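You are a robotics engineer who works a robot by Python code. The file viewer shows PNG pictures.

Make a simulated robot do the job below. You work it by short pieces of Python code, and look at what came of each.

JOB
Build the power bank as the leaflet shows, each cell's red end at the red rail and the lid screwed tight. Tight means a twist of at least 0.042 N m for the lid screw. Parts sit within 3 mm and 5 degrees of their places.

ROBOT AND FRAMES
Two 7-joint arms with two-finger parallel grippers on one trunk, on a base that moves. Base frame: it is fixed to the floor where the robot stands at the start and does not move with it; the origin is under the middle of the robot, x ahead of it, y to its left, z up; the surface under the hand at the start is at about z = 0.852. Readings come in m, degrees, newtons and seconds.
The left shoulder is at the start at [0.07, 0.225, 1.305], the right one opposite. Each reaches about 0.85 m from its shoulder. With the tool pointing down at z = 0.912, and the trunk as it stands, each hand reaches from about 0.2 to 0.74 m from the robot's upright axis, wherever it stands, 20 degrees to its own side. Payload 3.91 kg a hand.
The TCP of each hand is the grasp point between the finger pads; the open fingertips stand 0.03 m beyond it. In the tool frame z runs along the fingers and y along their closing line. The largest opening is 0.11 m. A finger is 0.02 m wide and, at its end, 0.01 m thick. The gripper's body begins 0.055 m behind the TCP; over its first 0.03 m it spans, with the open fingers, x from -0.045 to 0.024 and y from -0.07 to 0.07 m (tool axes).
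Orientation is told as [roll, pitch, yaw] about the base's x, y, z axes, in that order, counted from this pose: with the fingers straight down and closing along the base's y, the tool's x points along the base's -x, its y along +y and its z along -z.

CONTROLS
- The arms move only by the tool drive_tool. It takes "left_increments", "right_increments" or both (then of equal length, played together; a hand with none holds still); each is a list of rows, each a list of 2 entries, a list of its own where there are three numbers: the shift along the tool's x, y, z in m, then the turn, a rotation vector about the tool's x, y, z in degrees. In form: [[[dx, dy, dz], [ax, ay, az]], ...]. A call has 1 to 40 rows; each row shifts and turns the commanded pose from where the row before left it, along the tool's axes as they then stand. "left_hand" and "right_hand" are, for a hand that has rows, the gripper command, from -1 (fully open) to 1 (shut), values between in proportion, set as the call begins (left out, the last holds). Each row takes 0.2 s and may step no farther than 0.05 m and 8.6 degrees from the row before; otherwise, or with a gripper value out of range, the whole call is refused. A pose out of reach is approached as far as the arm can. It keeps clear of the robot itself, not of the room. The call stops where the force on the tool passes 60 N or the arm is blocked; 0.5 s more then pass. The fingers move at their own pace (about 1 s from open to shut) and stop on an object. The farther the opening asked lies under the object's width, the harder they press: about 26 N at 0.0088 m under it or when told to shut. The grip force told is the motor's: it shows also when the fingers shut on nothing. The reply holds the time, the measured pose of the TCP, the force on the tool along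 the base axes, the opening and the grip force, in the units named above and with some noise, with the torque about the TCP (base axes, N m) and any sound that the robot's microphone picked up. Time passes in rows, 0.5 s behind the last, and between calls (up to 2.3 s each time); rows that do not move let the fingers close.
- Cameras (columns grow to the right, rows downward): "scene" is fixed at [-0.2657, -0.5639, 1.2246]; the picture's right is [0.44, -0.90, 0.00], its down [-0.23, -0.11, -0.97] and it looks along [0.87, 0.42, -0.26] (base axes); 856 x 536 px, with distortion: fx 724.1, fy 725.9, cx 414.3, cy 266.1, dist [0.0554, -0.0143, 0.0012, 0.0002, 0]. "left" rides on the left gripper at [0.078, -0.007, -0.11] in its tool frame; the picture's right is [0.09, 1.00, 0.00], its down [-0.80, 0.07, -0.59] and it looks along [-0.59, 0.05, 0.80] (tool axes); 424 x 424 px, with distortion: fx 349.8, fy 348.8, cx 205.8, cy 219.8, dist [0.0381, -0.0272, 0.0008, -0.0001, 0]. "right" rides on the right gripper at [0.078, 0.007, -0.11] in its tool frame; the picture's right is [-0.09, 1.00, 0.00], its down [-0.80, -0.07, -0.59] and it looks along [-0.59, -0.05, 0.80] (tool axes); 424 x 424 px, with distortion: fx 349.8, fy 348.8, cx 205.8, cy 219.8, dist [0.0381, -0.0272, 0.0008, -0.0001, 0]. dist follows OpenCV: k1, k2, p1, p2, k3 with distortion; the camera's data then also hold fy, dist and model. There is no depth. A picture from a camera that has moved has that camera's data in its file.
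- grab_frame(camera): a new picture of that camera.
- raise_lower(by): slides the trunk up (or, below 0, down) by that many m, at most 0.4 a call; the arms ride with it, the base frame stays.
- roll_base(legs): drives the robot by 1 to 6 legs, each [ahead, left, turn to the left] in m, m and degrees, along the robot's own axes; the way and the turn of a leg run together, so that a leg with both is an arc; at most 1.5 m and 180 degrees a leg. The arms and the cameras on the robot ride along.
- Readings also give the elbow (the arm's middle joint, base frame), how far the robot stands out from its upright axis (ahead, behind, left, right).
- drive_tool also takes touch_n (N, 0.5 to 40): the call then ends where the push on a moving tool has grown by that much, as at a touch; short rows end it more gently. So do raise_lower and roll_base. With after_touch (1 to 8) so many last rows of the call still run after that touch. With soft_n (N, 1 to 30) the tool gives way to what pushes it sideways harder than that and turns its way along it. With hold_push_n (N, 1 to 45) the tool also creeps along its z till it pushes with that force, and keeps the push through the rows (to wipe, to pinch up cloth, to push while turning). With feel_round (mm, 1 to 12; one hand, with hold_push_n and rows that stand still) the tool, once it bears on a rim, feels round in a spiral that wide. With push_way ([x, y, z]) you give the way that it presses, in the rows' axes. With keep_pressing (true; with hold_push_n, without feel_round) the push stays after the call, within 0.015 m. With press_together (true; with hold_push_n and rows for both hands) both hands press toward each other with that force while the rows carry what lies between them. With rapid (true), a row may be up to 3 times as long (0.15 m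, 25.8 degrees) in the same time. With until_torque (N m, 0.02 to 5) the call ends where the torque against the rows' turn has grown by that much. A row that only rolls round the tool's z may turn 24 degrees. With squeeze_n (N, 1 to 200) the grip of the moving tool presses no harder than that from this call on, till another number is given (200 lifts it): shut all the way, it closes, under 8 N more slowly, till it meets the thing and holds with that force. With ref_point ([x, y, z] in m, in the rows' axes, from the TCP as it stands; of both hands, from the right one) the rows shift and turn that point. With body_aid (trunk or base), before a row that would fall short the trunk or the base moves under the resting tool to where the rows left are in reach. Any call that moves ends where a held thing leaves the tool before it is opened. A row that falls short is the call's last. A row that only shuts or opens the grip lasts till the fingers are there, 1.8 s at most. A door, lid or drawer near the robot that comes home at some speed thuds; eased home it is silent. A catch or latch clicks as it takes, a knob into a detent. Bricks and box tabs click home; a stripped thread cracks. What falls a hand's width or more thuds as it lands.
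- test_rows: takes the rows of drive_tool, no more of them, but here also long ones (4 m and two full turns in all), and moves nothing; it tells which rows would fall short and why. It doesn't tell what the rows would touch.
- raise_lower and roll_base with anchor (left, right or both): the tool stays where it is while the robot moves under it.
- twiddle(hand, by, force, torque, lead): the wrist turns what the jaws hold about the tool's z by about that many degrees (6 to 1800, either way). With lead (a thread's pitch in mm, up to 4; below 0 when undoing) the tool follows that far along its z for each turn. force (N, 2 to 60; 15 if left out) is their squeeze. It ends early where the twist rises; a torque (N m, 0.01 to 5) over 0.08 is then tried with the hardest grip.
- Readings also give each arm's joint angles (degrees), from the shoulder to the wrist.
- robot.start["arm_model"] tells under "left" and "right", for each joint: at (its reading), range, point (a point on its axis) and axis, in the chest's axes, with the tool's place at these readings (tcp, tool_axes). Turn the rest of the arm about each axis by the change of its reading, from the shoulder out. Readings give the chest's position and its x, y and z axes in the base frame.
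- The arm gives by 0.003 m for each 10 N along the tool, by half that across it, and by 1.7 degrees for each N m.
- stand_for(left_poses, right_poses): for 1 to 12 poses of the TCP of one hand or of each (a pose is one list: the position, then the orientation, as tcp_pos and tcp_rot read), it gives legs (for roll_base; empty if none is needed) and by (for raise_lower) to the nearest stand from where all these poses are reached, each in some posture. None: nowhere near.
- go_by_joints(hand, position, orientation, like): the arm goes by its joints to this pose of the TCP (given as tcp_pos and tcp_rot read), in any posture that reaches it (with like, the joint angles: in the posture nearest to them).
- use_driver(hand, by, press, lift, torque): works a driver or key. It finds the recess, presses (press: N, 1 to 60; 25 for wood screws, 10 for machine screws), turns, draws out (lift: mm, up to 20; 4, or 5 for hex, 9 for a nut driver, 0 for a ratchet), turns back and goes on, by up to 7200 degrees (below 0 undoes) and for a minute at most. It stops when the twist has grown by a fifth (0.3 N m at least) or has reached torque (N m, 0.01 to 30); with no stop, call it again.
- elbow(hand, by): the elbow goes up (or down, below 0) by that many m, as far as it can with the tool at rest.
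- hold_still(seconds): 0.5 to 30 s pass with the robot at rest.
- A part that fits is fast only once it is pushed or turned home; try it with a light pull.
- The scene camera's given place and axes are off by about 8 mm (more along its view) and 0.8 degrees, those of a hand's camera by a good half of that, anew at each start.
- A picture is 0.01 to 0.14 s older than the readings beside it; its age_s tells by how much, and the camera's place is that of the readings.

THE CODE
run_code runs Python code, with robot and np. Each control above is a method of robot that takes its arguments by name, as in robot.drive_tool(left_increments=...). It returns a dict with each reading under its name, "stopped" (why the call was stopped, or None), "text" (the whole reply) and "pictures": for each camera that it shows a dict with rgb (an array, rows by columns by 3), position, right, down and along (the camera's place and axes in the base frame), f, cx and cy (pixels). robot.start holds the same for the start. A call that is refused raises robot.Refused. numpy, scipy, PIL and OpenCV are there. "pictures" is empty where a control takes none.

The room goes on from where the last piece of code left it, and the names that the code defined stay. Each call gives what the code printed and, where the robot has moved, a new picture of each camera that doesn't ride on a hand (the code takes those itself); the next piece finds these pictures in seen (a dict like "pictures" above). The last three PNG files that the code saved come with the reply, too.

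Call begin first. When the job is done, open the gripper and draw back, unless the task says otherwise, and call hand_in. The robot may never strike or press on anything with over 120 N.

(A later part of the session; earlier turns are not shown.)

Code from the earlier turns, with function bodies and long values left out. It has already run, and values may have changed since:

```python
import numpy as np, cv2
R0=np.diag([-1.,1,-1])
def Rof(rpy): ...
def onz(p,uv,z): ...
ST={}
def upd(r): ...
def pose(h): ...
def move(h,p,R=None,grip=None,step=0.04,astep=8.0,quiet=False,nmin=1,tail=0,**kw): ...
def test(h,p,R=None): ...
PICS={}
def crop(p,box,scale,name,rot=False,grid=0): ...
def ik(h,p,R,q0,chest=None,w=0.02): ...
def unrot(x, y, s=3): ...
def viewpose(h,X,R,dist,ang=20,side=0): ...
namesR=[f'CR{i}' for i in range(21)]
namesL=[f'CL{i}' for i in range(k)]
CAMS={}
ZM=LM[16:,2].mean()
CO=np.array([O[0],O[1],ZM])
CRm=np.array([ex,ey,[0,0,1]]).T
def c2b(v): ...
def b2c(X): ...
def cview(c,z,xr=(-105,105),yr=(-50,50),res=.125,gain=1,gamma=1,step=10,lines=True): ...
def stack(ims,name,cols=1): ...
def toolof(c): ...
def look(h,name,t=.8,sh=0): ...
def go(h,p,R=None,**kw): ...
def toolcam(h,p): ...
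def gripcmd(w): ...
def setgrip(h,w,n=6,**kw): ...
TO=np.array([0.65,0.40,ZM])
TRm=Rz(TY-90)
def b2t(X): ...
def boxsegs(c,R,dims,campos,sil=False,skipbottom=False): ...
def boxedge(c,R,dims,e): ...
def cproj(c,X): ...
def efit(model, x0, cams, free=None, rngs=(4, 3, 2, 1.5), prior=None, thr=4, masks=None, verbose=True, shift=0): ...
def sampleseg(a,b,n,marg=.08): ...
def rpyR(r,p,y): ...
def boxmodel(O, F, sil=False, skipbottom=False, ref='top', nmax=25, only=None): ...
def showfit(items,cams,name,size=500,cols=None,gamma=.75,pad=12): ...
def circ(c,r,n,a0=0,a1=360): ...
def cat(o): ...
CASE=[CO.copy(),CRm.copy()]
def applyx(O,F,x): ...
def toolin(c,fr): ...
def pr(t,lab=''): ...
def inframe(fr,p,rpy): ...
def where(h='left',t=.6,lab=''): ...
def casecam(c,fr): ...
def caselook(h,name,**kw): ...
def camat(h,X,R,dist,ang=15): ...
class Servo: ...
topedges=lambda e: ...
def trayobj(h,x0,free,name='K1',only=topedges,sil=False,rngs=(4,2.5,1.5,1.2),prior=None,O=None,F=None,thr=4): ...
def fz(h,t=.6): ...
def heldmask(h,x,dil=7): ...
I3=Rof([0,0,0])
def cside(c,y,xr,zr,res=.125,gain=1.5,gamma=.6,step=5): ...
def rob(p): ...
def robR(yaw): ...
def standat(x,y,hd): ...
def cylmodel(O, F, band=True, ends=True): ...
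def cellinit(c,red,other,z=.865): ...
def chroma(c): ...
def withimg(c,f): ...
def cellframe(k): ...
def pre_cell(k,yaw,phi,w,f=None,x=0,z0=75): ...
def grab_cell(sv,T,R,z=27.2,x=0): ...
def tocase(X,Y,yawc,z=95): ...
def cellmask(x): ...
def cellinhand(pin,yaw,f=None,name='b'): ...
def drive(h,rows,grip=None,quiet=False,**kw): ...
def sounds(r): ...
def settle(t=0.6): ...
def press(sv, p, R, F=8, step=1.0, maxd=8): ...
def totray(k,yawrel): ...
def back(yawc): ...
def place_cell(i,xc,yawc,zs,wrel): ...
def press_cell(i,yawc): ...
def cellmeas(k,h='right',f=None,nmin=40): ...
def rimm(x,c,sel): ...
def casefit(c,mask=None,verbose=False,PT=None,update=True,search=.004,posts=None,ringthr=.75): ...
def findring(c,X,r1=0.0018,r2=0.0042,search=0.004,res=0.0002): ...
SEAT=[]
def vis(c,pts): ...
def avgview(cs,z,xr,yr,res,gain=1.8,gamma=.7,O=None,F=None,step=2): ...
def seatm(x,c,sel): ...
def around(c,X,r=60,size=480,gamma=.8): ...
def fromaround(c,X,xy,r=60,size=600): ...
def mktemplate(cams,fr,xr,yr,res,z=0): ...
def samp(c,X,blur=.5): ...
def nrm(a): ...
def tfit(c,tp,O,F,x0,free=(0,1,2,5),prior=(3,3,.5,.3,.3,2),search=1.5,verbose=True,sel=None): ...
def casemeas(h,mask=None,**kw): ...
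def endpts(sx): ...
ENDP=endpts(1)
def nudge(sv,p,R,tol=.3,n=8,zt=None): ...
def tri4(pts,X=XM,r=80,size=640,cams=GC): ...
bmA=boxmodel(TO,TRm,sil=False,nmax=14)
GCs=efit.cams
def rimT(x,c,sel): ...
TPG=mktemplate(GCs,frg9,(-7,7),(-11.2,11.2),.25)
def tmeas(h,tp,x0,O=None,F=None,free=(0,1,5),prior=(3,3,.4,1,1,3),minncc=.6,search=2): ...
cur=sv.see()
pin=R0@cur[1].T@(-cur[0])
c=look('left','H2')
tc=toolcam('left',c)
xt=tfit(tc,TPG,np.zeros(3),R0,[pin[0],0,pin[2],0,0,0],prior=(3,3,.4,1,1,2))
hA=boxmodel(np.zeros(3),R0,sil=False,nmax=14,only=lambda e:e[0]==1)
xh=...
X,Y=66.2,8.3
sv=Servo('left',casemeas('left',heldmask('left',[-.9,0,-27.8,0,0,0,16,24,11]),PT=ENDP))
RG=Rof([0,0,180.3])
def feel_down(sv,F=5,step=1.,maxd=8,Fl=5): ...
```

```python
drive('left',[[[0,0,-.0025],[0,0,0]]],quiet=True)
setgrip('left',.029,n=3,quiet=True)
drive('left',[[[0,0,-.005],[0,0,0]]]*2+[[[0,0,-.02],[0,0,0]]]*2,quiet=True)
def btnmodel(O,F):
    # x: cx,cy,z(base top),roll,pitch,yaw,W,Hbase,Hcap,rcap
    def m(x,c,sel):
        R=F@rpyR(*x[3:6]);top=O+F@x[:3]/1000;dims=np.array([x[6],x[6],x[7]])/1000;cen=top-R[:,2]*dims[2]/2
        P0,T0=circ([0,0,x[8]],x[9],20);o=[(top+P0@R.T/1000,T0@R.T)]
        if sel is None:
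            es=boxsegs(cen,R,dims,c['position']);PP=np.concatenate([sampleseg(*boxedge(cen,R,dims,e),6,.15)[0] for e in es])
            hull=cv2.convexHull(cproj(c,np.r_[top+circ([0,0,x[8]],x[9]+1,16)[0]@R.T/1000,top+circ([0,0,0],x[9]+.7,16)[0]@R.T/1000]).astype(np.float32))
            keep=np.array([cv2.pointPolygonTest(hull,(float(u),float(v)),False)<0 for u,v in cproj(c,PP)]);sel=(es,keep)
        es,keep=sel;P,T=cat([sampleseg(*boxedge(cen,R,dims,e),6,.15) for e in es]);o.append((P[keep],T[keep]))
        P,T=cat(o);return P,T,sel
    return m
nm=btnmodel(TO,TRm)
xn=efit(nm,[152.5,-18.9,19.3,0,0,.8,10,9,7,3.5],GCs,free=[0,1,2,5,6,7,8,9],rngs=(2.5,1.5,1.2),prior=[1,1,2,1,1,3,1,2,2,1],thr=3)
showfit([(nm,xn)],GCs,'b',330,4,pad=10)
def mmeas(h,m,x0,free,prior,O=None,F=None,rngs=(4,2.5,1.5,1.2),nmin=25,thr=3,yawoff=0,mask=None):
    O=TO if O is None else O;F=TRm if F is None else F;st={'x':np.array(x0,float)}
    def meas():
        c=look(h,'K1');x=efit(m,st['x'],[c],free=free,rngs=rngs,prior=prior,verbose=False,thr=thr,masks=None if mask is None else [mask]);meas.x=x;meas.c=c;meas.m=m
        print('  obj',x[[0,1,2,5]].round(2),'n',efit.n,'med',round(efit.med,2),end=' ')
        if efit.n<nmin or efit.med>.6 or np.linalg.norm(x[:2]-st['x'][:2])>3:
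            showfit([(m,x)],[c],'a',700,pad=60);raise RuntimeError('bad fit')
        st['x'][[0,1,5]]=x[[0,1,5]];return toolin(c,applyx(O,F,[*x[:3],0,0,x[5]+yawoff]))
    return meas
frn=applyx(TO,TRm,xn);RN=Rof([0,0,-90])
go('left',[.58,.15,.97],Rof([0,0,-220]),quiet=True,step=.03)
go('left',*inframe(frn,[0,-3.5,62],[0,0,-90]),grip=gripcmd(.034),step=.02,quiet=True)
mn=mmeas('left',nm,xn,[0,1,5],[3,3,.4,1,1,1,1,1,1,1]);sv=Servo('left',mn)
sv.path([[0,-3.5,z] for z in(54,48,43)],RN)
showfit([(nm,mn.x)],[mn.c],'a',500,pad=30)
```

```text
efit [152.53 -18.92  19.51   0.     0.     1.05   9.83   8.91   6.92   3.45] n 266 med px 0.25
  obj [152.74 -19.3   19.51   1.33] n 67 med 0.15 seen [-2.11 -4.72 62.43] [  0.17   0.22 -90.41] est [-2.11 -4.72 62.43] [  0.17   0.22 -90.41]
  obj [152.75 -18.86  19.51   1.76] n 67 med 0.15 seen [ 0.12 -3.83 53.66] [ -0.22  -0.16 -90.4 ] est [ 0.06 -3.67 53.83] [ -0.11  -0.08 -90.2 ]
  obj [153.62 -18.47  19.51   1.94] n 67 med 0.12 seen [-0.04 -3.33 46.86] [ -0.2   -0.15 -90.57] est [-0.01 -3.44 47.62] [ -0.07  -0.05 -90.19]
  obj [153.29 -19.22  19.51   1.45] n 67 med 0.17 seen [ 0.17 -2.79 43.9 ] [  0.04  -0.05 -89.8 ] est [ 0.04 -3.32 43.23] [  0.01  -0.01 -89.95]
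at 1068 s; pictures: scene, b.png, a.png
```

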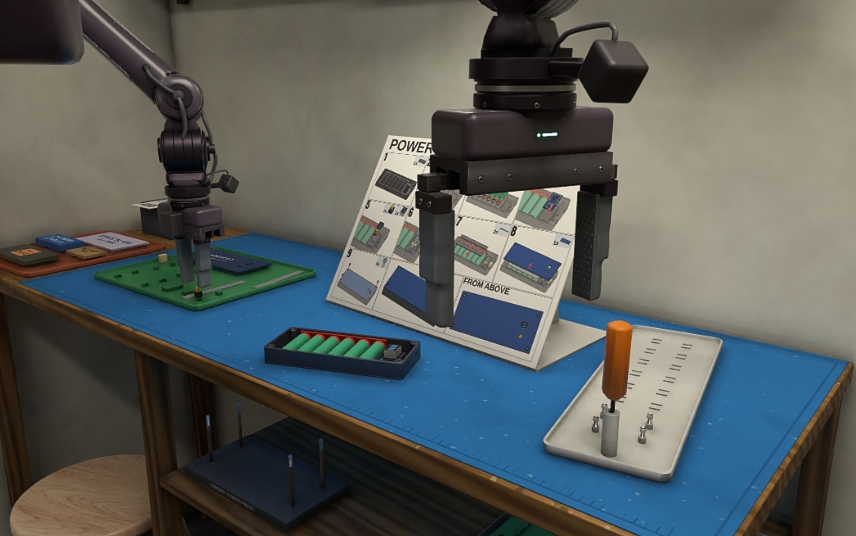

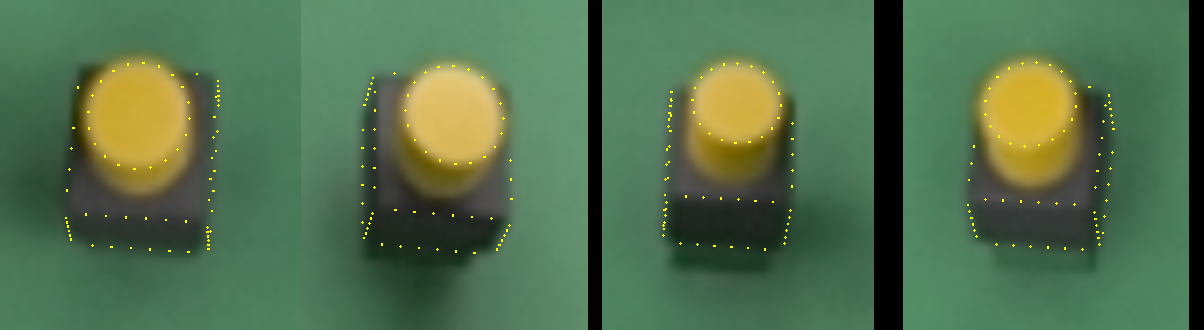

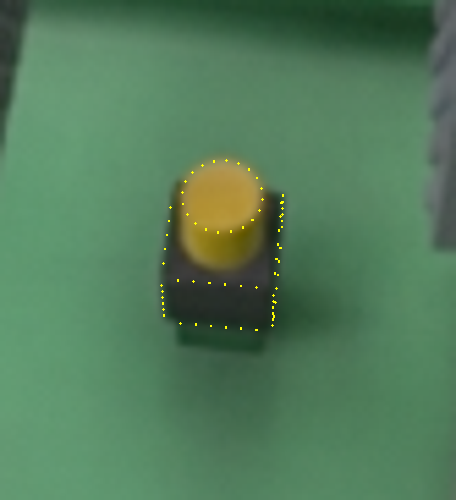

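```python
setgrip('left',.02,n=3,quiet=True)
sv.to([0,-3.5,32],RN,step=3,touch_n=3);sv.see()
sv.to([0,-3.5,25],RN,step=2,touch_n=3);cur=sv.see();pin=R0@cur[1].T@(-cur[0]);print(pin)
r=setgrip('left',None,n=4,squeeze_n=20)
drive('left',[[[0,0,-.003],[0,0,0]]]*3+[[[0,0,-.012],[0,0,0]]]*3)
go('left',[0.55,0.12,.95],Rof([0,0,-175]),step=.02,quiet=True)
c=look('left','H2');tc=toolcam('left',c)
hn=btnmodel(np.zeros(3),R0)
xh=efit(hn,[pin[0],0,pin[2],0,0,0,*xn[6:]],[tc],free=[0,1,2,4,5],rngs=(2.5,1.5,1.2),prior=[2,1,.3,1,1,1,.1,.1,1,1],masks=[np.zeros((424,424),bool)],thr=3)
showfit([(hn,xh)],[tc],'a',550,pad=20,gamma=.6)
```

```text
obj [153.14 -19.3   19.51   2.12] n 67 med 0.21 seen [ 1.04 -3.3  31.5 ] [ -0.05  -0.19 -90.39] est [ 0.21 -3.46 31.9 ] [ -0.01  -0.04 -90.08]
  obj [153.33 -19.36  19.51   2.  ] n 67 med 0.15 seen [-0.3  -1.92 25.52] [ -0.01  -0.2  -90.34] est [-0.06 -3.18 25.1 ] [ -0.    -0.04 -90.07]
[ -2.0137   0.2951 -25.5118]
left p=[0.5928 0.2558 0.8959] rot=[-0.1, -0.1, 167.9] F=[0.1, 0.4, 0.3] T=[0.0, -0.03, 0.02] open=0.0089 gf=17.9 j=[53.5, 82.0, -102.0, 98.4, -42.5, -11.0, -53.8]
left p=[0.5917 0.2568 0.9409] rot=[0.1, -0.1, 167.9] F=[0.0, -0.3, -0.3] T=[-0.03, -0.03, -0.01] open=0.0089 gf=18.3 j=[56.4, 88.3, -98.3, 105.4, -49.2, -11.1, -52.9]
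efit [ -1.71   0.48 -25.8    0.     0.54   1.53   9.83   8.91   6.92   3.45] n 66 med px 0.41
at 1080 s; pictures: scene, a.png
```

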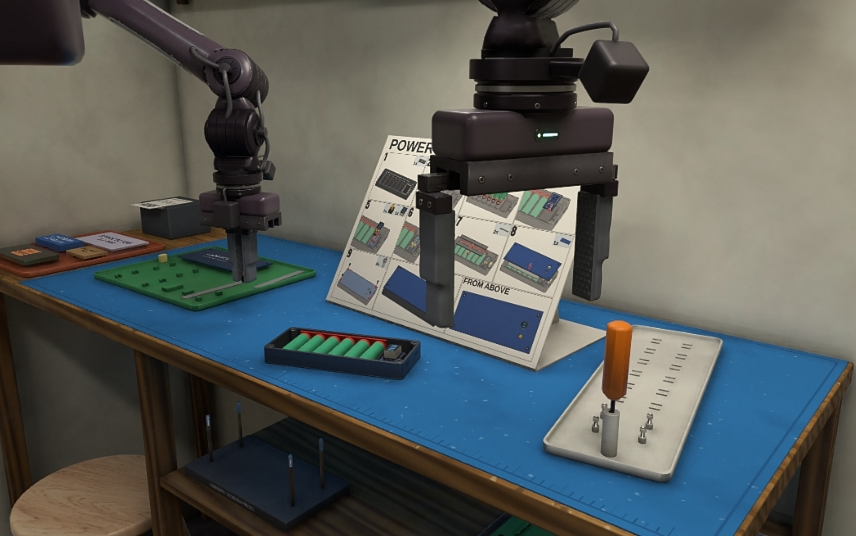

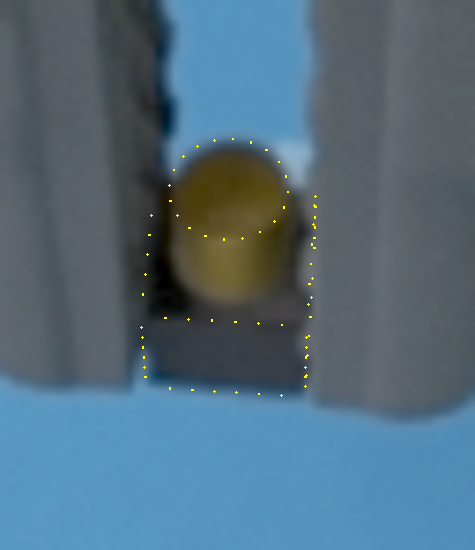

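```python
X,Y=67.05,-15.9
go('left',*inframe(CASE,[X-10,Y+10,105],[0,0,-90]),step=.025,quiet=True)
sv=Servo('left',casemeas('left',heldmask('left',[-1.8,0,-19,0,0,0,10,10,16])))
sv.path([[X,Y,z] for z in(80,70,63,58,54,51,48.7)],RN)
print(nudge(sv,np.array([X,Y,48.7]),RN,.35))
crop(PICS['K1'],(110,70,320,240),4,'a',rot=True)
```

```text
case [-0.5  0.2  0.2] -0.03 r 1 n 111 med 0.16 F [0.01, -0.14, -0.13] seen [ 58.59  -3.46 107.  ] [ -0.02   0.29 -89.72] est [ 58.59  -3.46 107.  ] [ -0.02   0.29 -89.72]
  case [-0.9  0.8  0.3] 0.01 r 1 n 96 med 0.2 F [-0.18, -0.15, -0.05] seen [ 66.19 -17.16  80.05] [  0.08   0.07 -90.25] est [ 66.62 -16.53  80.02] [  0.04   0.03 -90.13]
  case [-0.3  0.8 -0.1] -0.13 r 1 n 92 med 0.21 F [0.14, -0.03, -0.17] seen [ 66.06 -15.65  70.28] [  0.33  -0.1  -89.88] est [ 66.72 -15.82  70.09] [  0.11  -0.03 -89.96]
  case [-0.4  0.2 -0.5] -0.11 r 1 n 90 med 0.19 F [-0.25, -0.09, 0.22] seen [ 66.09 -16.24  62.99] [ -0.09  -0.12 -89.85] est [ 66.81 -15.99  63.  ] [ -0.02  -0.03 -89.96]
  case [-0.5  0.9 -0.4] 0.03 r 1 n 88 med 0.2 F [-0.05, -0.14, -0.22] seen [ 66.22 -16.6   56.72] [  0.14   0.04 -89.95] est [ 66.88 -16.04  57.74] [  0.03   0.01 -89.99]
  case [-1.3  0.1  0. ] -0.07 r 1 n 87 med 0.17 F [0.16, -0.24, 0.13] seen [ 66.99 -16.07  53.7 ] [  0.01  -0.07 -90.03] est [ 67.04 -15.93  53.94] [  0.    -0.01 -90.01]
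  case [-1.2 -0.2  0.1] -0.0 r 1 n 83 med 0.2 F [-0.16, 0.32, -0.2] seen [ 67.79 -16.17  50.35] [ -0.09   0.11 -90.  ] est [ 67.2  -15.95  50.87] [ -0.02   0.02 -90.  ]
  case [-1.2  0.6  0.3] -0.05 r 1 n 83 med 0.18 F [0.05, 0.01, 0.11] seen [ 67.29 -15.26  48.41] [ -0.01  -0.2  -89.94] est [ 67.1  -15.77  48.64] [ -0.    -0.04 -89.99]
  case [-1.7  0.2  0.1] -0.07 r 1 n 83 med 0.18 F [-0.12, -0.17, 0.13] seen [ 67.49 -15.67  48.39] [ -0.09  -0.04 -89.96] est [ 67.14 -15.85  48.64] [ -0.02  -0.01 -89.99]
  case [-1.1  0.4  0.1] -0.12 r 1 n 84 med 0.19 F [-0.14, 0.0, 0.05] seen [ 67.2  -16.26  49.14] [  0.07   0.38 -89.95] est [ 67.08 -15.97  48.79] [  0.01   0.08 -89.99]
  case [-0.1 -0.3  0.5] -0.08 r 1 n 82 med 0.2 F [-0.28, 0.03, -0.22] seen [ 67.05 -15.58  48.71] [ -0.14  -0.13 -90.21] est [ 67.05 -15.84  48.7 ] [ -0.03  -0.03 -90.04]
True
at 1104 s; pictures: scene, a.png
```

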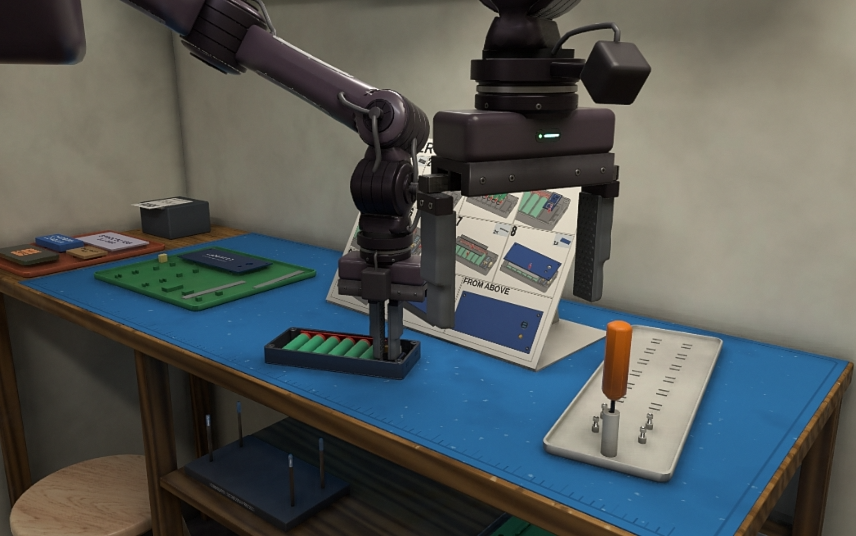

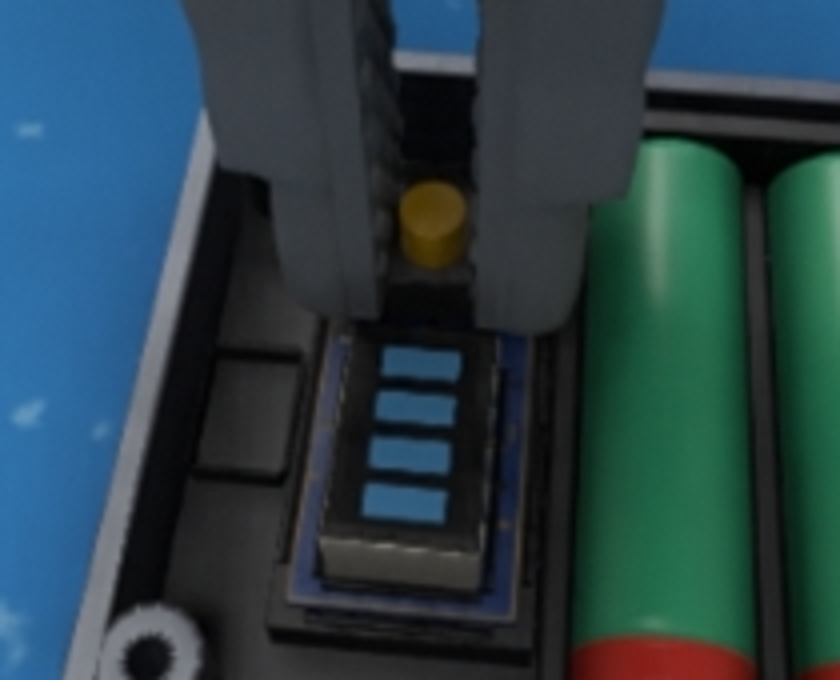

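```python
d,sn=feel_down(sv,F=4.5);print(d,sn)
```

```text
case [-1.1  0.9 -0.4] -0.07 r 1 n 82 med 0.2 F [-0.11, -0.16, 0.09] d 1.0 [ 66.94 -16.11  47.91]
  case [-1.   0.4  0.6] -0.12 r 1 n 81 med 0.2 F [0.03, -0.09, -0.32] d 2.0 [ 66.7  -15.62  46.56]
  case [-1.1 -0.5 -0. ] -0.05 r 1 n 81 med 0.21 F [-0.16, -0.15, 0.0] d 3.0 [ 66.94 -15.65  45.88]
  case [-1.3  0.3  0.1] -0.1 r 1 n 81 med 0.21 F [-0.63, 0.01, 1.94] d 4.0 [ 66.81 -15.16  45.19]
  case [-0.6  0.8  0.1] -0.09 r 1 n 82 med 0.21 F [0.13, 0.24, 4.54] d 5.0 [ 67.12 -15.67  45.01]
5.0 False
at 1111 s; pictures: scene
```

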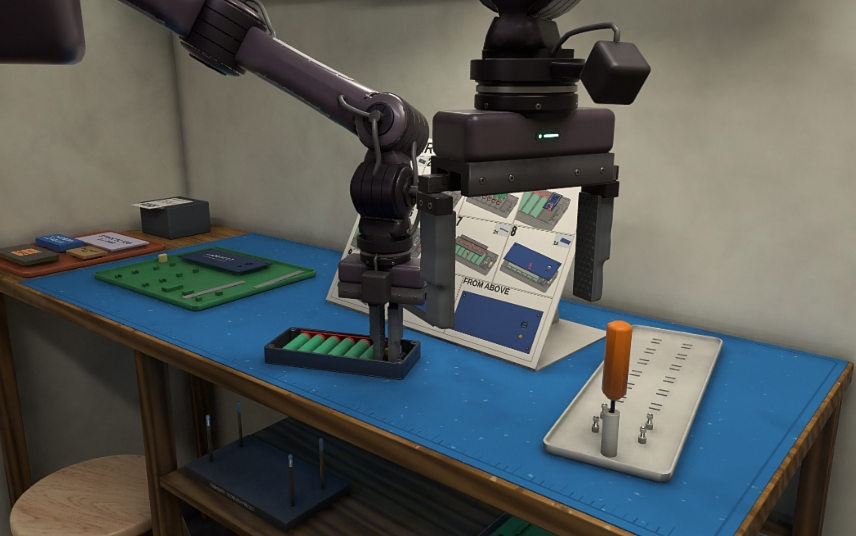

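```python
d2,sn=feel_down(sv,F=10,maxd=4);print(d2,sn)
crop(PICS['K1'],(110,70,320,240),4,'a',rot=True)
```

```text
case [-0.6  0.6  0.5] -0.02 r 1 n 82 med 0.22 F [-0.02, 0.39, 4.64] d 1.0 [ 67.41 -15.93  45.08]
>> ['heard: snap']
  case [-0.5  0.8 -0.1] -0.07 r 1 n 83 med 0.23 F [-1.01, 0.41, 5.21] d 2.0 [ 66.96 -17.05  43.58]
  case [-0.5  0.9 -0. ] -0.06 r 1 n 83 med 0.21 F [-1.24, 1.24, 7.35] d 3.0 [ 66.96 -17.06  43.57]
  case [-0.5  0.9 -0.1] -0.07 r 1 n 83 med 0.22 F [-2.1, 0.69, 7.22] d 4.0 [ 66.97 -17.    43.57]
4.0 True
at 1117 s; pictures: scene, a.png
```

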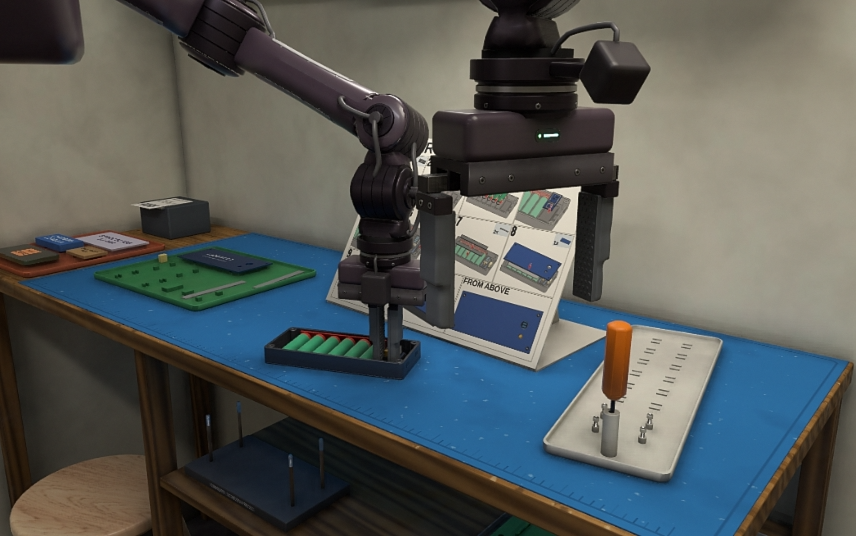

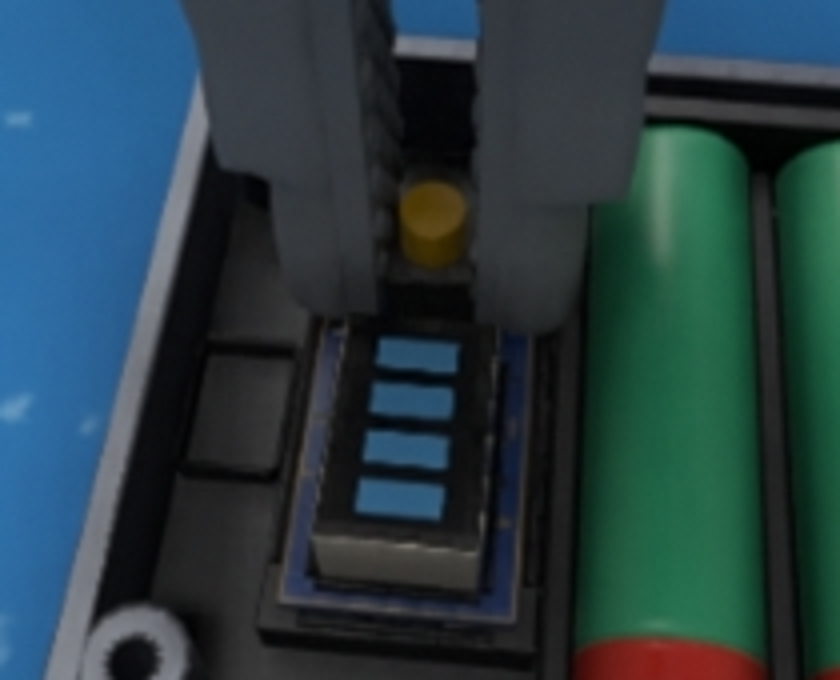

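```python
drive('left',[[[0,0,-.0028],[0,0,0]]],quiet=True)
setgrip('left',.0135,n=3,quiet=True)
drive('left',[[[0,0,-.004],[0,0,0]]]*4+[[[0,0,-.02],[0,0,0]]]*2,quiet=True)
setgrip('left',.11,n=1,quiet=True)
BV=[]
for k,yaw in enumerate((-90,180)):
    R=CASE[1]@Rof([0,6,yaw]);go('left',viewpose('left',c2b([72,0,12]),R,.195,ang=17),R,quiet=True,step=.03)
    c=caselook('left',f'BW{k}',verbose=True);BV.append(c)
xnc=efit(btnmodel(CO,CRm),[67.3,-14.1,19.6,0,0,0,*xn[6:]],BV,free=[0,1,2,5],rngs=(2.5,1.5,1.2),prior=[1,1,2,1,1,3,1,2,2,1],thr=3)
xgc=[tfit(c,TPG,CO,CRm,[67.3,8,21,0,0,0],free=(0,1,5)) for c in BV]
stack([cview(c,20,(48,100),(-30,30),.11,gain=1.4,gamma=.7,step=4,lines=False) for c in BV],'b',2)
XY=onz(CAMS['T3'],unrot(401,100),.872);print(b2t(XY))
go('left',[.56,.15,1.0],Rof([0,0,-190]),quiet=True,step=.03)
YC=[]
for n,yaw in[('Y0',-194),('Y1',-104),('Y2',-14),('Y3',55)]:
    R=Rof([0,0,yaw]);p=viewpose('left',XY,R,.185,ang=20)
    if 'every' not in test('left',p,R): print('skip',n);continue
    move('left',p,R,step=.03,quiet=True);YC.append(look('left',n))
stack([around(c,XY,45,450) for c in YC],'a',4)
```

```text
case [-3.85  0.78  0.83] [-0.   -0.   -0.24] n 94 med 0.23 rings [1, 3] [ 0.11  0.1   0.48 -0.   -0.   -0.03]
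case [-4.02  0.99  0.47] [ 0.   0.  -0.3] n 124 med 0.2 rings [1, 3] [ 0.21  0.08  0.22  0.    0.   -0.03]
efit [ 67.31 -14.62  19.65   0.     0.     2.6    9.83   8.91   6.92   3.45] n 133 med px 0.27
tfit [67.36  8.04 21.    0.    0.   -0.74] ncc 0.98
tfit [67.13  8.25 21.    0.    0.   -0.92] ncc 0.986
[-115.8988   82.6937   19.9397]
at 1146 s; pictures: scene, b.png, a.png
```

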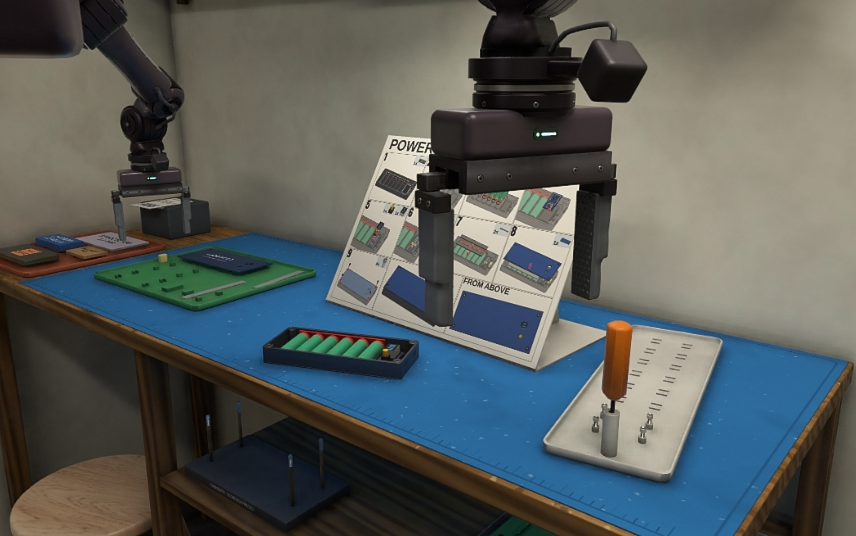

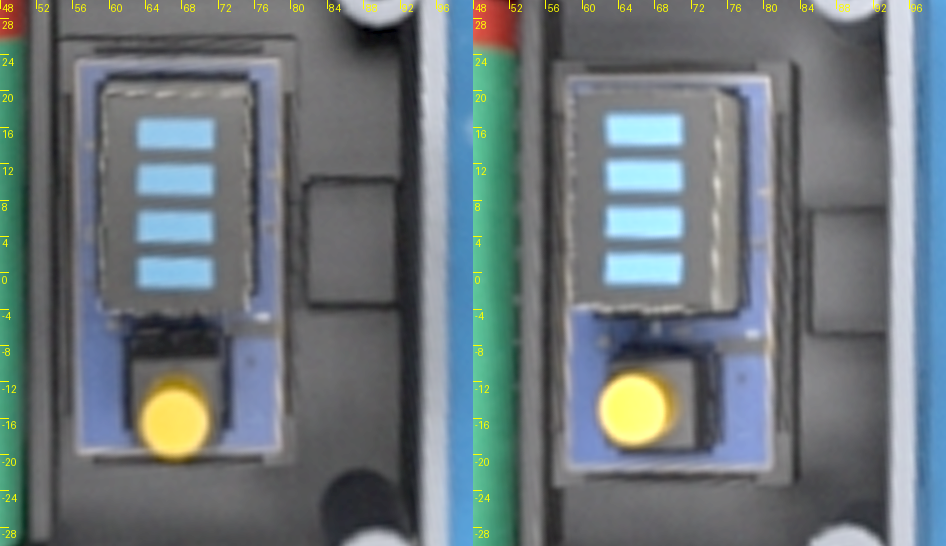

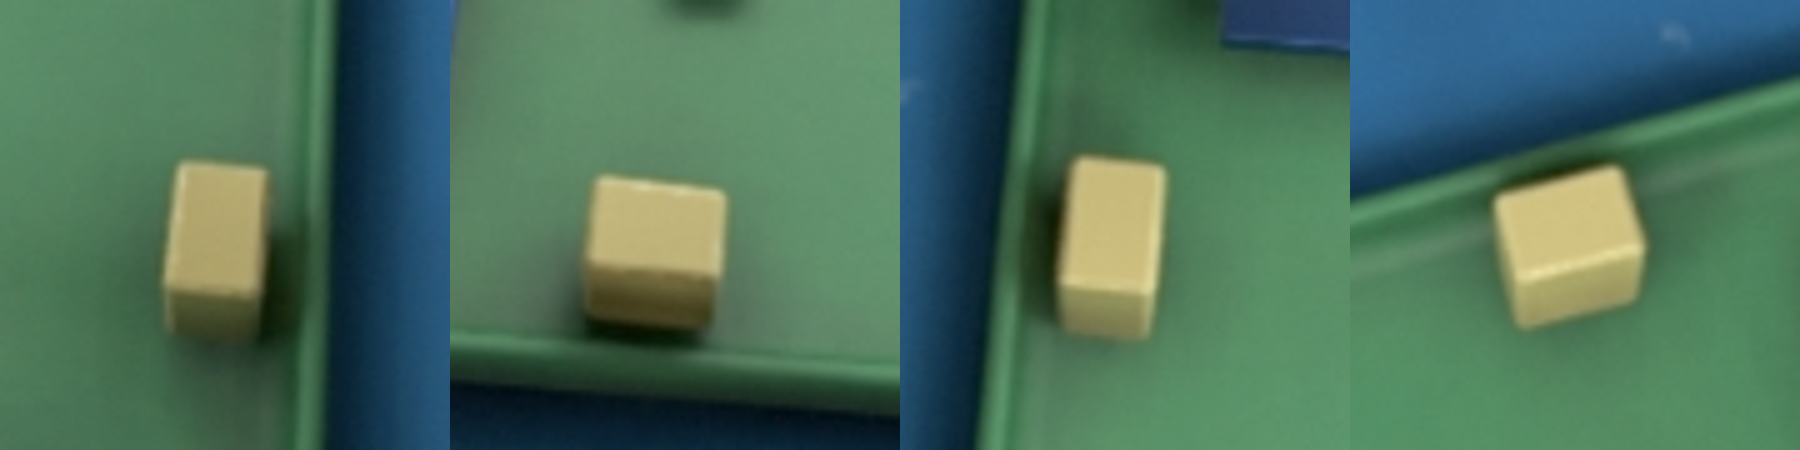

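```python
y0=tri4([(220,226),(656-450,225),(1115-900,222),(1569-1350,222)],X=XY,r=45,size=450,cams=YC);print(y0)
xy=efit(bmA,[*y0,0,0,0,10,14,16],YC,free=[0,1,2,5,6,7,8],rngs=(3,2,1.5,1.2),shift=.4,prior=[2,2,1,1,1,3,1,1,3]);YCs=efit.cams
showfit([(bmA,xy)],YCs,'a',330,4,pad=8)
VS2=[c for c in [CAMS[n] for n in namesR+namesL]+SEAT+[CAMS[f'BV{k}c'] for k in range(3)] if vis(c,[[82,-8,3],[93,8,3]]) and 20<b2c(c['position'])[0]<110];print(len(VS2))
stack([avgview(VS2,z,(78,98),(-12,12),.05,step=2) for z in(2,4,6)],'b',3)
print([b2c(c['position']).round(0) for c in VS2])
```

```text
[-116.1416   83.1014   19.0745]
efit [-116.19   83.11   18.71    0.      0.     -1.45    9.69   13.55   14.52] n 254 med px 0.23 shift [[0.17, 0.75, -0.3], [-1.03, 0.29, -0.14], [0.05, -0.69, 0.21], [0.71, -0.34, 0.29]]
5
[array([ 73., -61., 184.]), array([ 80.,  56., 185.]), array([ 77.,  19., 191.]), array([ 65.,  48., 196.]), array([ 22.,  -2., 194.])]
at 1146 s; pictures: a.png, b.png
```

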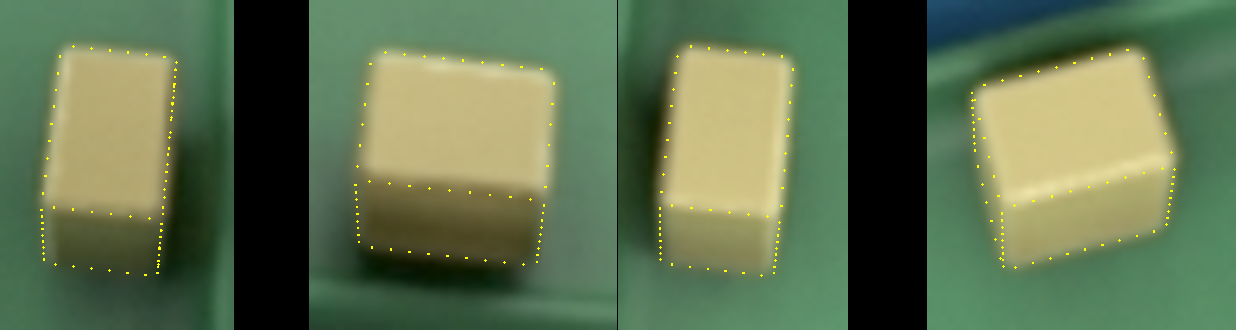

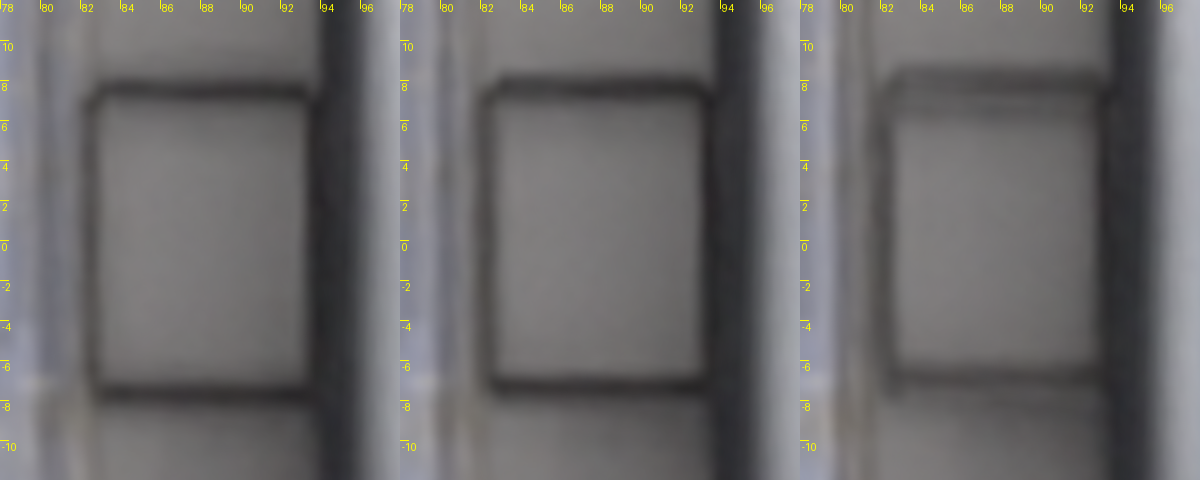

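```python
xy[6:9]=[9.8,13.7,14.8];fry=applyx(TO,TRm,xy)
CORN=np.array([-10,0,30.])
def cornerpose(pc,R): return np.array(pc,float)-R@CORN
RYp=Rof([0,45,0]);RYc=Rof([0,45,180])
for fr,pc,R in[(fry,[3.2,0,-3.6],RYp),(fry,[3.2,0,50],RYp),(CASE,[84.8,0,15],RYc),(CASE,[84.8,0,70],RYc)]:
    p=fr[0]+fr[1]@cornerpose(pc,R)/1000
    q,e,m=ik('left',p,fr[1]@R,ST['left_joint angles'][:6]+[0 if fr is fry else -80],w=.2);print(p,q.round(0),round(e,3),round(m))
print(ST['left_tcp_rot'],ST['left_joint angles'])
```

```text
[0.7539 0.4763 0.8955] [ 27.  62. -61.  47. -50. -44.  -3.] 0.001 34
[0.7539 0.4763 0.9491] [ 34.  71. -68.  58. -60. -42.   8.] 0.003 24
[ 0.4983 -0.1558  0.8956] [  39.   41.  -91.   90.   -3.  -18. -122.] 0.0 50
[ 0.4983 -0.1558  0.9506] [  41.   47.  -86.  100.  -10.  -23. -120.] 0.0 44
[0.1, -0.1, 55.2] [48.6, 62.7, -100.7, 14.8, -52.5, 37.9, 148.8]
at 1146 s; pictures: none, as the robot has not moved
```

```python
go('left',[.72,.45,.98],Rof([0,0,-20]),quiet=True,step=.03)
go('left',*inframe(fry,[0,0,50],[0,0,0]),quiet=True,step=.02,grip=1)
def touchz(h,maxd=.012,n=2,up=.003):
    zs=[]
    for i in range(n):
        r=drive(h,[[[0,0,.001],[0,0,0]]]*int(maxd*1000),quiet=True,touch_n=2.5) if False else upd(robot.drive_tool(**{h+'_increments':[[[0,0,.001],[0,0,0]]]*int(maxd*1000)},touch_n=2.5))
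        if not r.get('stopped'): print('no touch');return zs
        sounds(r);c=look(h,'K1');P,Rt=toolof(c);zs.append((P[2]-ZM)*1000-30);print('touch tip z',round(zs[-1],2),ST[h+'_mean force'])
        drive(h,[[[0,0,-up],[0,0,0]]],quiet=True);maxd=up+.004
    return zs
move('left',*inframe(fry,[0,0,37],[0,0,0]),quiet=True,step=.005,touch_n=3)
zs=touchz('left',n=3)
drive('left',[[[0,0,-.015],[0,0,0]]]*2,quiet=True)
```

```text
touch tip z 19.8 [-0.13, -0.37, 0.6]
touch tip z 20.61 [0.36, -0.44, 0.86]
touch tip z 20.79 [-0.25, -0.29, 1.03]
at 1163 s; pictures: scene
```

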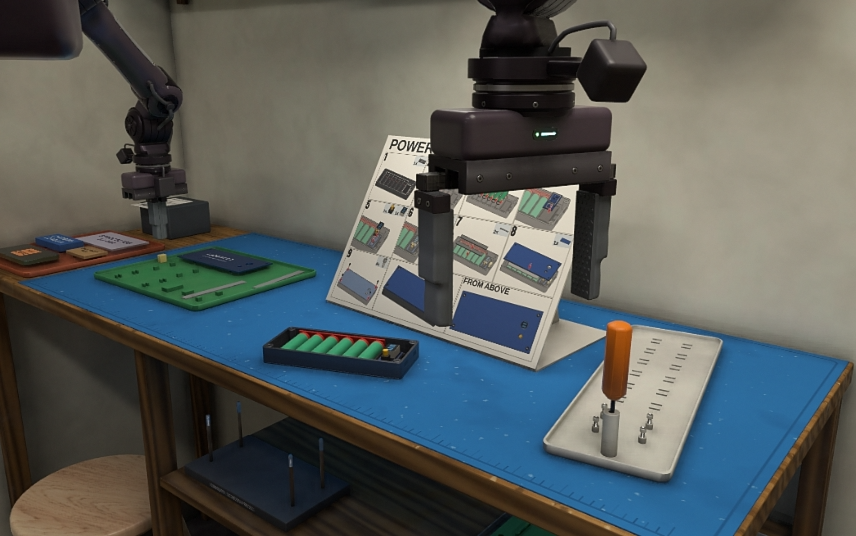

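```python
xy[2]=20.4;xy[8]=15.3;fry=applyx(TO,TRm,xy)
def cp(pc,R): return cornerpose(pc,R)
go('left',fry[0]+fry[1]@cp([3.2,0,45],RYp)/1000,fry[1]@RYp,grip=gripcmd(.034),step=.02,astep=5)
my=mmeas('left',bmA,xy,[0,1,5],[3,3,.4,1,1,1.5,1,1,1],rngs=(5,3,2,1.2));sv=Servo('left',my)
sv.path([cp([3.2,0,z],RYp) for z in(28,18,11,6)],RYp)
print(sv.cur[0]+sv.cur[1]@CORN)
showfit([(bmA,my.x)],[my.c],'a',600,pad=45)
```

```text
left p=[0.753  0.4756 0.9448] rot=[0.5, 44.9, -105.0] F=[0.1, -0.1, 0.3] T=[-0.01, -0.01, 0.0] open=0.0337 gf=0.0 j=[62.3, 69.7, -112.2, 59.8, -57.0, -29.0, 21.3]
  obj [-116.94   81.59   20.4    -3.06] n 75 med 0.16 seen [18.62  0.74 72.15] [ 0.58 44.81  1.98] est [18.62  0.74 72.15] [ 0.58 44.81  1.98]
  obj [-116.91   82.47   20.4    -2.32] n 75 med 0.17 seen [17.    0.43 55.63] [-0.61 44.75 -1.12] est [17.17  0.22 55.96] [-0.31 44.88 -0.56]
  obj [-116.87   81.01   20.4    -2.53] n 75 med 0.19 seen [17.46 -0.6  46.61] [-0.18 45.02 -0.6 ] est [17.38 -0.2  46.39] [-0.06 45.01 -0.2 ]
  obj [-117.4    81.64   20.4    -2.56] n 75 med 0.18 seen [17.83  0.12 39.17] [-0.33 45.07 -0.17] est [17.47  0.03 39.26] [-0.08 45.02 -0.04]
  obj [-117.63   82.18   20.4    -1.94] n 75 med 0.2 seen [17.62 -0.36 34.44] [-0.22 45.12 -0.75] est [17.4  -0.07 34.31] [-0.04 45.02 -0.15]
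[ 3.4214 -0.2911  6.1819]
at 1173 s; pictures: scene, a.png
```

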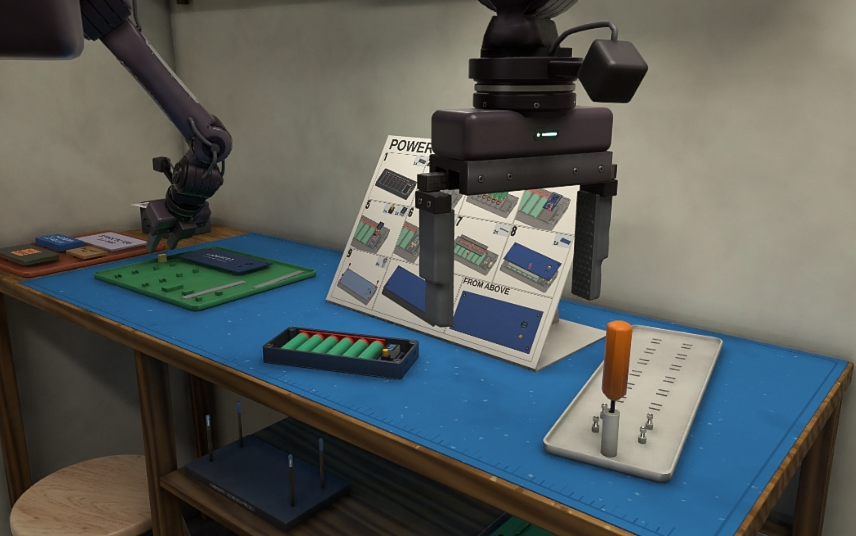

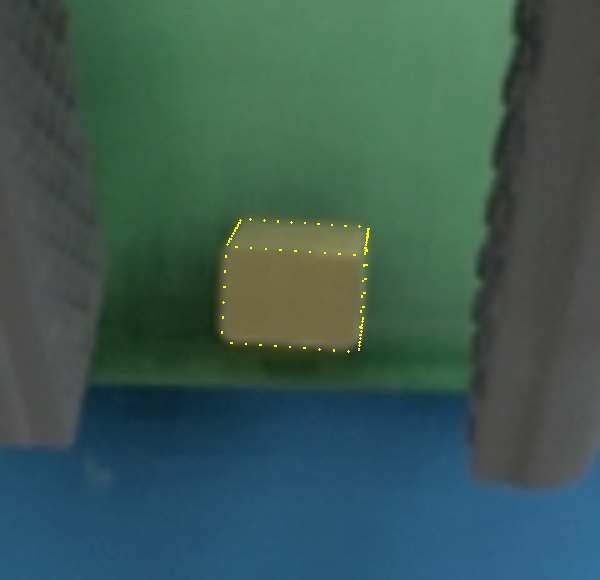

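```python
setgrip('left',.021,n=3,quiet=True)
sv.to(cp([3.2,0,-3.8],RYp),RYp,step=2,touch_n=3);sv.see()
print(nudge(sv,cp([3.2,0,-3.8],RYp),RYp,.4,n=4,zt=.5));cur=sv.cur;print('corner',cur[0]+cur[1]@CORN)
Rin=cur[1].T;pin=Rin@(-cur[0])   # block pose in the tool frame
r=setgrip('left',None,n=4,squeeze_n=16)
up=pose('left')[1].T@np.array([0,0,1.])
drive('left',[[(up*.003).tolist(),[0,0,0]]]*4)
c=look('left','H2');tc=toolcam('left',c)
FL=RYp.T   # level frame seen from the tool
hy=boxmodel(np.zeros(3),FL,nmax=14)
xh=efit(hy,[*(FL.T@pin),0,0,0,*xy[6:]],[tc],free=[0,1,4,5],rngs=(2.5,1.5,1.2),prior=[2,1,.3,1,3,1,.1,.1,1,1][:9],masks=[np.zeros((424,424),bool)],thr=3)
print(FL.T@pin)
showfit([(hy,xh)],[tc],'a',550,pad=25,gamma=.7)
```

```text
obj [-117.19   81.86   20.4    -2.37] n 75 med 0.23 seen [16.42  0.35 24.51] [-0.57 45.08 -0.43] est [17.16  0.07 24.49] [-0.11 45.02 -0.09]
  obj [-116.94   81.96   20.4    -2.55] n 75 med 0.17 seen [16.52 -0.79 24.89] [-0.06 45.05  0.06] est [17.18 -0.16 24.56] [-0.01 45.01  0.01]
  obj [-116.6    81.35   20.4    -2.16] n 75 med 0.2 seen [16.79 -0.35 25.43] [-0.14 45.03 -0.36] est [17.23 -0.07 24.67] [-0.03 45.01 -0.07]
  obj [-116.58   81.36   20.4    -2.02] n 75 med 0.21 seen [16.82 -0.39 25.48] [-0.14 45.03 -0.5 ] est [17.24 -0.08 24.68] [-0.03 45.01 -0.1 ]
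  obj [-117.36   81.78   20.4    -2.39] n 75 med 0.29 seen [17.17  0.19 24.17] [-0.01 45.03 -0.1 ] est [17.31  0.04 24.42] [-0.   45.01 -0.02]
False
corner [ 3.0079  0.2086 -4.107 ]
left p=[0.7533 0.4775 0.8968] rot=[-0.2, 44.9, -106.4] F=[-0.4, -0.9, 0.8] T=[0.01, -0.04, -0.02] open=0.0131 gf=15.2 j=[55.8, 61.1, -115.2, 48.9, -51.1, -23.4, 22.3]
left p=[0.7526 0.4771 0.9096] rot=[-0.2, 44.9, -106.4] F=[0.8, 0.2, -0.1] T=[0.0, -0.01, -0.01] open=0.0131 gf=14.8 j=[57.9, 63.7, -115.1, 52.6, -52.4, -25.1, 22.2]
efit [-16.78   0.11 -24.18   0.    -0.37   0.45   9.8   13.7   15.3 ] n 75 med px 0.2
[-17.1521  -0.2142 -24.1791]
at 1187 s; pictures: scene, a.png
```

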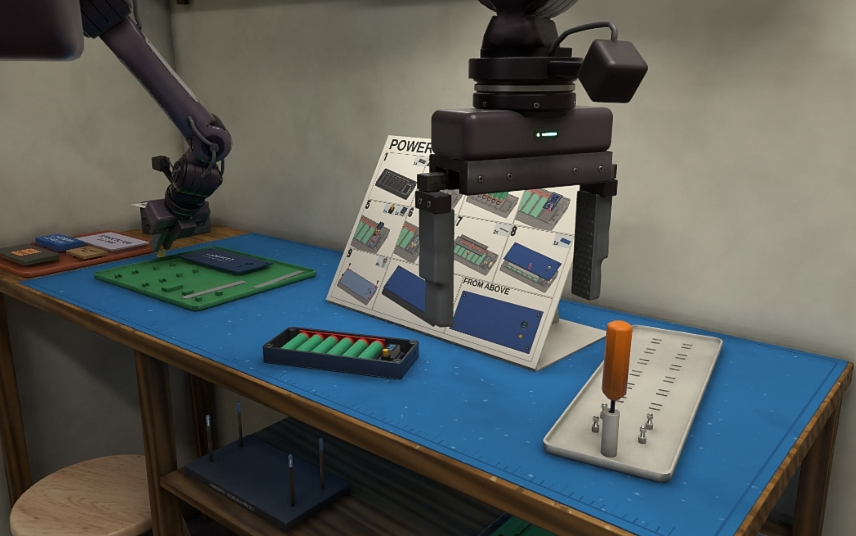

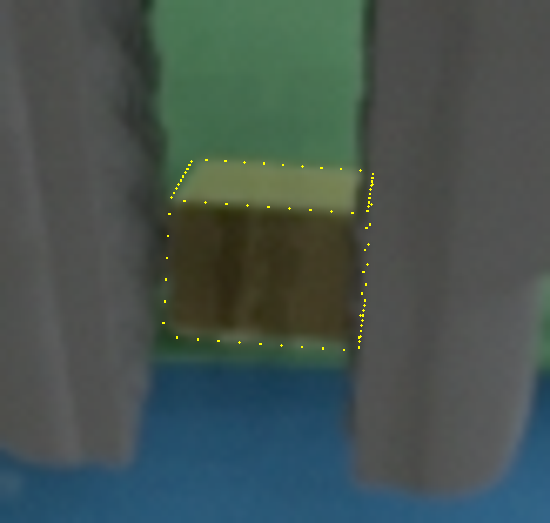

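```python
import inspect,os,glob
print(os.getcwd())
for f in sorted(glob.glob('/workdir/runs/start0/h*.py'),key=lambda s:int(os.path.basename(s)[1:-3])):
    print('#####',f,os.path.getsize(f))
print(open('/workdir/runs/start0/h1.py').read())
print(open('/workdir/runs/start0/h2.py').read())
```

```text
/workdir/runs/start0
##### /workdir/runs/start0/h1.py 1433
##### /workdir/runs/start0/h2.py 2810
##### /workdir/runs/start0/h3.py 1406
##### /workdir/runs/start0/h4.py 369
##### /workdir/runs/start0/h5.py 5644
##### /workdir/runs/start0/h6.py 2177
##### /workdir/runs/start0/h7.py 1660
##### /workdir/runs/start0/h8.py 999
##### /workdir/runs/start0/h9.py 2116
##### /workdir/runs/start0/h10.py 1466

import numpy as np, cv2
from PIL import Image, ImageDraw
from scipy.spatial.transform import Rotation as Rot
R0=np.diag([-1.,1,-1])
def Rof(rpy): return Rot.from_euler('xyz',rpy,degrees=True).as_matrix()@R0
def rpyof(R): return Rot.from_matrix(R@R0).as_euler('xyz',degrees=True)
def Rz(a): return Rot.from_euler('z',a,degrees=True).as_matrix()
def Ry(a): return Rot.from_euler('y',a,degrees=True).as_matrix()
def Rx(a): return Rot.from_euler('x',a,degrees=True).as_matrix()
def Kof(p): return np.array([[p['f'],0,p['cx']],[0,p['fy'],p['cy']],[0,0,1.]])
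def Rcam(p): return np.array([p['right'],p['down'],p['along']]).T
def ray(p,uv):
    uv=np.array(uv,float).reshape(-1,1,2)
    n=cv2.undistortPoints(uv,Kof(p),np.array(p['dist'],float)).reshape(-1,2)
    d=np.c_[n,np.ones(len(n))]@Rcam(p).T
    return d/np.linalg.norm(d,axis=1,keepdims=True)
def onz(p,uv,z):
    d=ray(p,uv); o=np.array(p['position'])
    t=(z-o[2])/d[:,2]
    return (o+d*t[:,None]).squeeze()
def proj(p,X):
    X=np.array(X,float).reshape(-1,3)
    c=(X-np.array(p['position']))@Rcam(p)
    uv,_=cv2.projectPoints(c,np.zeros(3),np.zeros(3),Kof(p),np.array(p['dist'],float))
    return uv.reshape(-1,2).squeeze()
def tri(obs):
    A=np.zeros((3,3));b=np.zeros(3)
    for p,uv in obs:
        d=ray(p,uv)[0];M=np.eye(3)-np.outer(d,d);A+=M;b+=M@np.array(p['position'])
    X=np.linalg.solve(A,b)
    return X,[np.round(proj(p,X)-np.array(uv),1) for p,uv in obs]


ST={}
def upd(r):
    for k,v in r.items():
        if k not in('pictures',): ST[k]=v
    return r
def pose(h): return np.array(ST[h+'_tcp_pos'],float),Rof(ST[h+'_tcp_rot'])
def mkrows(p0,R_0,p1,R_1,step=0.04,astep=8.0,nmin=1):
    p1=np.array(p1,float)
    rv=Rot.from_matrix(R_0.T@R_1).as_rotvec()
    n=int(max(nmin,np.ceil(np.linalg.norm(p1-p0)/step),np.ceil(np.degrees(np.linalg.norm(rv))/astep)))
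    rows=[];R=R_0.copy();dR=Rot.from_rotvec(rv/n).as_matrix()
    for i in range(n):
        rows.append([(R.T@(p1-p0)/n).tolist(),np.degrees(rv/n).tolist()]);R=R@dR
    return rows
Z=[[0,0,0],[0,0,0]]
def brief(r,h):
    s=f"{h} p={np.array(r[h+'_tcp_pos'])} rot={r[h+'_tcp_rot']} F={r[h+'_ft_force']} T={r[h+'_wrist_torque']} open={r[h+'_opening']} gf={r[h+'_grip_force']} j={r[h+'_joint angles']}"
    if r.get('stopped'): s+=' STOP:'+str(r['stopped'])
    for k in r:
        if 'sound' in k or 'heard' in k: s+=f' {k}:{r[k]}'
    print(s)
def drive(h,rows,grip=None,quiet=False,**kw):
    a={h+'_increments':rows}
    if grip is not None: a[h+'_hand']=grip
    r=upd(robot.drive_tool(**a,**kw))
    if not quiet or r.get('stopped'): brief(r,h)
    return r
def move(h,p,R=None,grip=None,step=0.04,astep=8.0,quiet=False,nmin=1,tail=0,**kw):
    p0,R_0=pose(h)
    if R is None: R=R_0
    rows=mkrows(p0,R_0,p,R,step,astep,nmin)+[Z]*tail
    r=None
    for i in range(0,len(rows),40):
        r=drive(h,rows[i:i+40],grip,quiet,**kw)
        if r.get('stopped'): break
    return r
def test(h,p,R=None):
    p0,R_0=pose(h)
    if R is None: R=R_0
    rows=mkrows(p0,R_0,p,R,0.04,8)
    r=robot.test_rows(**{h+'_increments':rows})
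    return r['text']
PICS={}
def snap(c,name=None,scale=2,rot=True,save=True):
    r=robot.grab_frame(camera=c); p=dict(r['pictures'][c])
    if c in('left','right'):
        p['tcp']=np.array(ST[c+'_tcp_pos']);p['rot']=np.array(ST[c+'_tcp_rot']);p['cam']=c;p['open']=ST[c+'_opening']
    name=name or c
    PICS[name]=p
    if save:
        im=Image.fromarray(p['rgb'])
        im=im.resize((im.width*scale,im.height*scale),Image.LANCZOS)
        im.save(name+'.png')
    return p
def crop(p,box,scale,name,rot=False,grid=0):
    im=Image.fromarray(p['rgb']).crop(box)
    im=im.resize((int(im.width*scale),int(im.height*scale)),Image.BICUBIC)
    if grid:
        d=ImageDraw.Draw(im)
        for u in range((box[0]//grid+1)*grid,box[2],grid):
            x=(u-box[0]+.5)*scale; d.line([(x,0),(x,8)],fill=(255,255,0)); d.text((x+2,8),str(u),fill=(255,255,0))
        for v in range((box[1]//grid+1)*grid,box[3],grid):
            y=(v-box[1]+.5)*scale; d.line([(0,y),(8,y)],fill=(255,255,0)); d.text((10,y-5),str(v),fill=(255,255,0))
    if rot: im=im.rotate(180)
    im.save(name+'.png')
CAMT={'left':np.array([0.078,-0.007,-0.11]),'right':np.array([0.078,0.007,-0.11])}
at 1187 s; pictures: none, as the robot has not moved
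```

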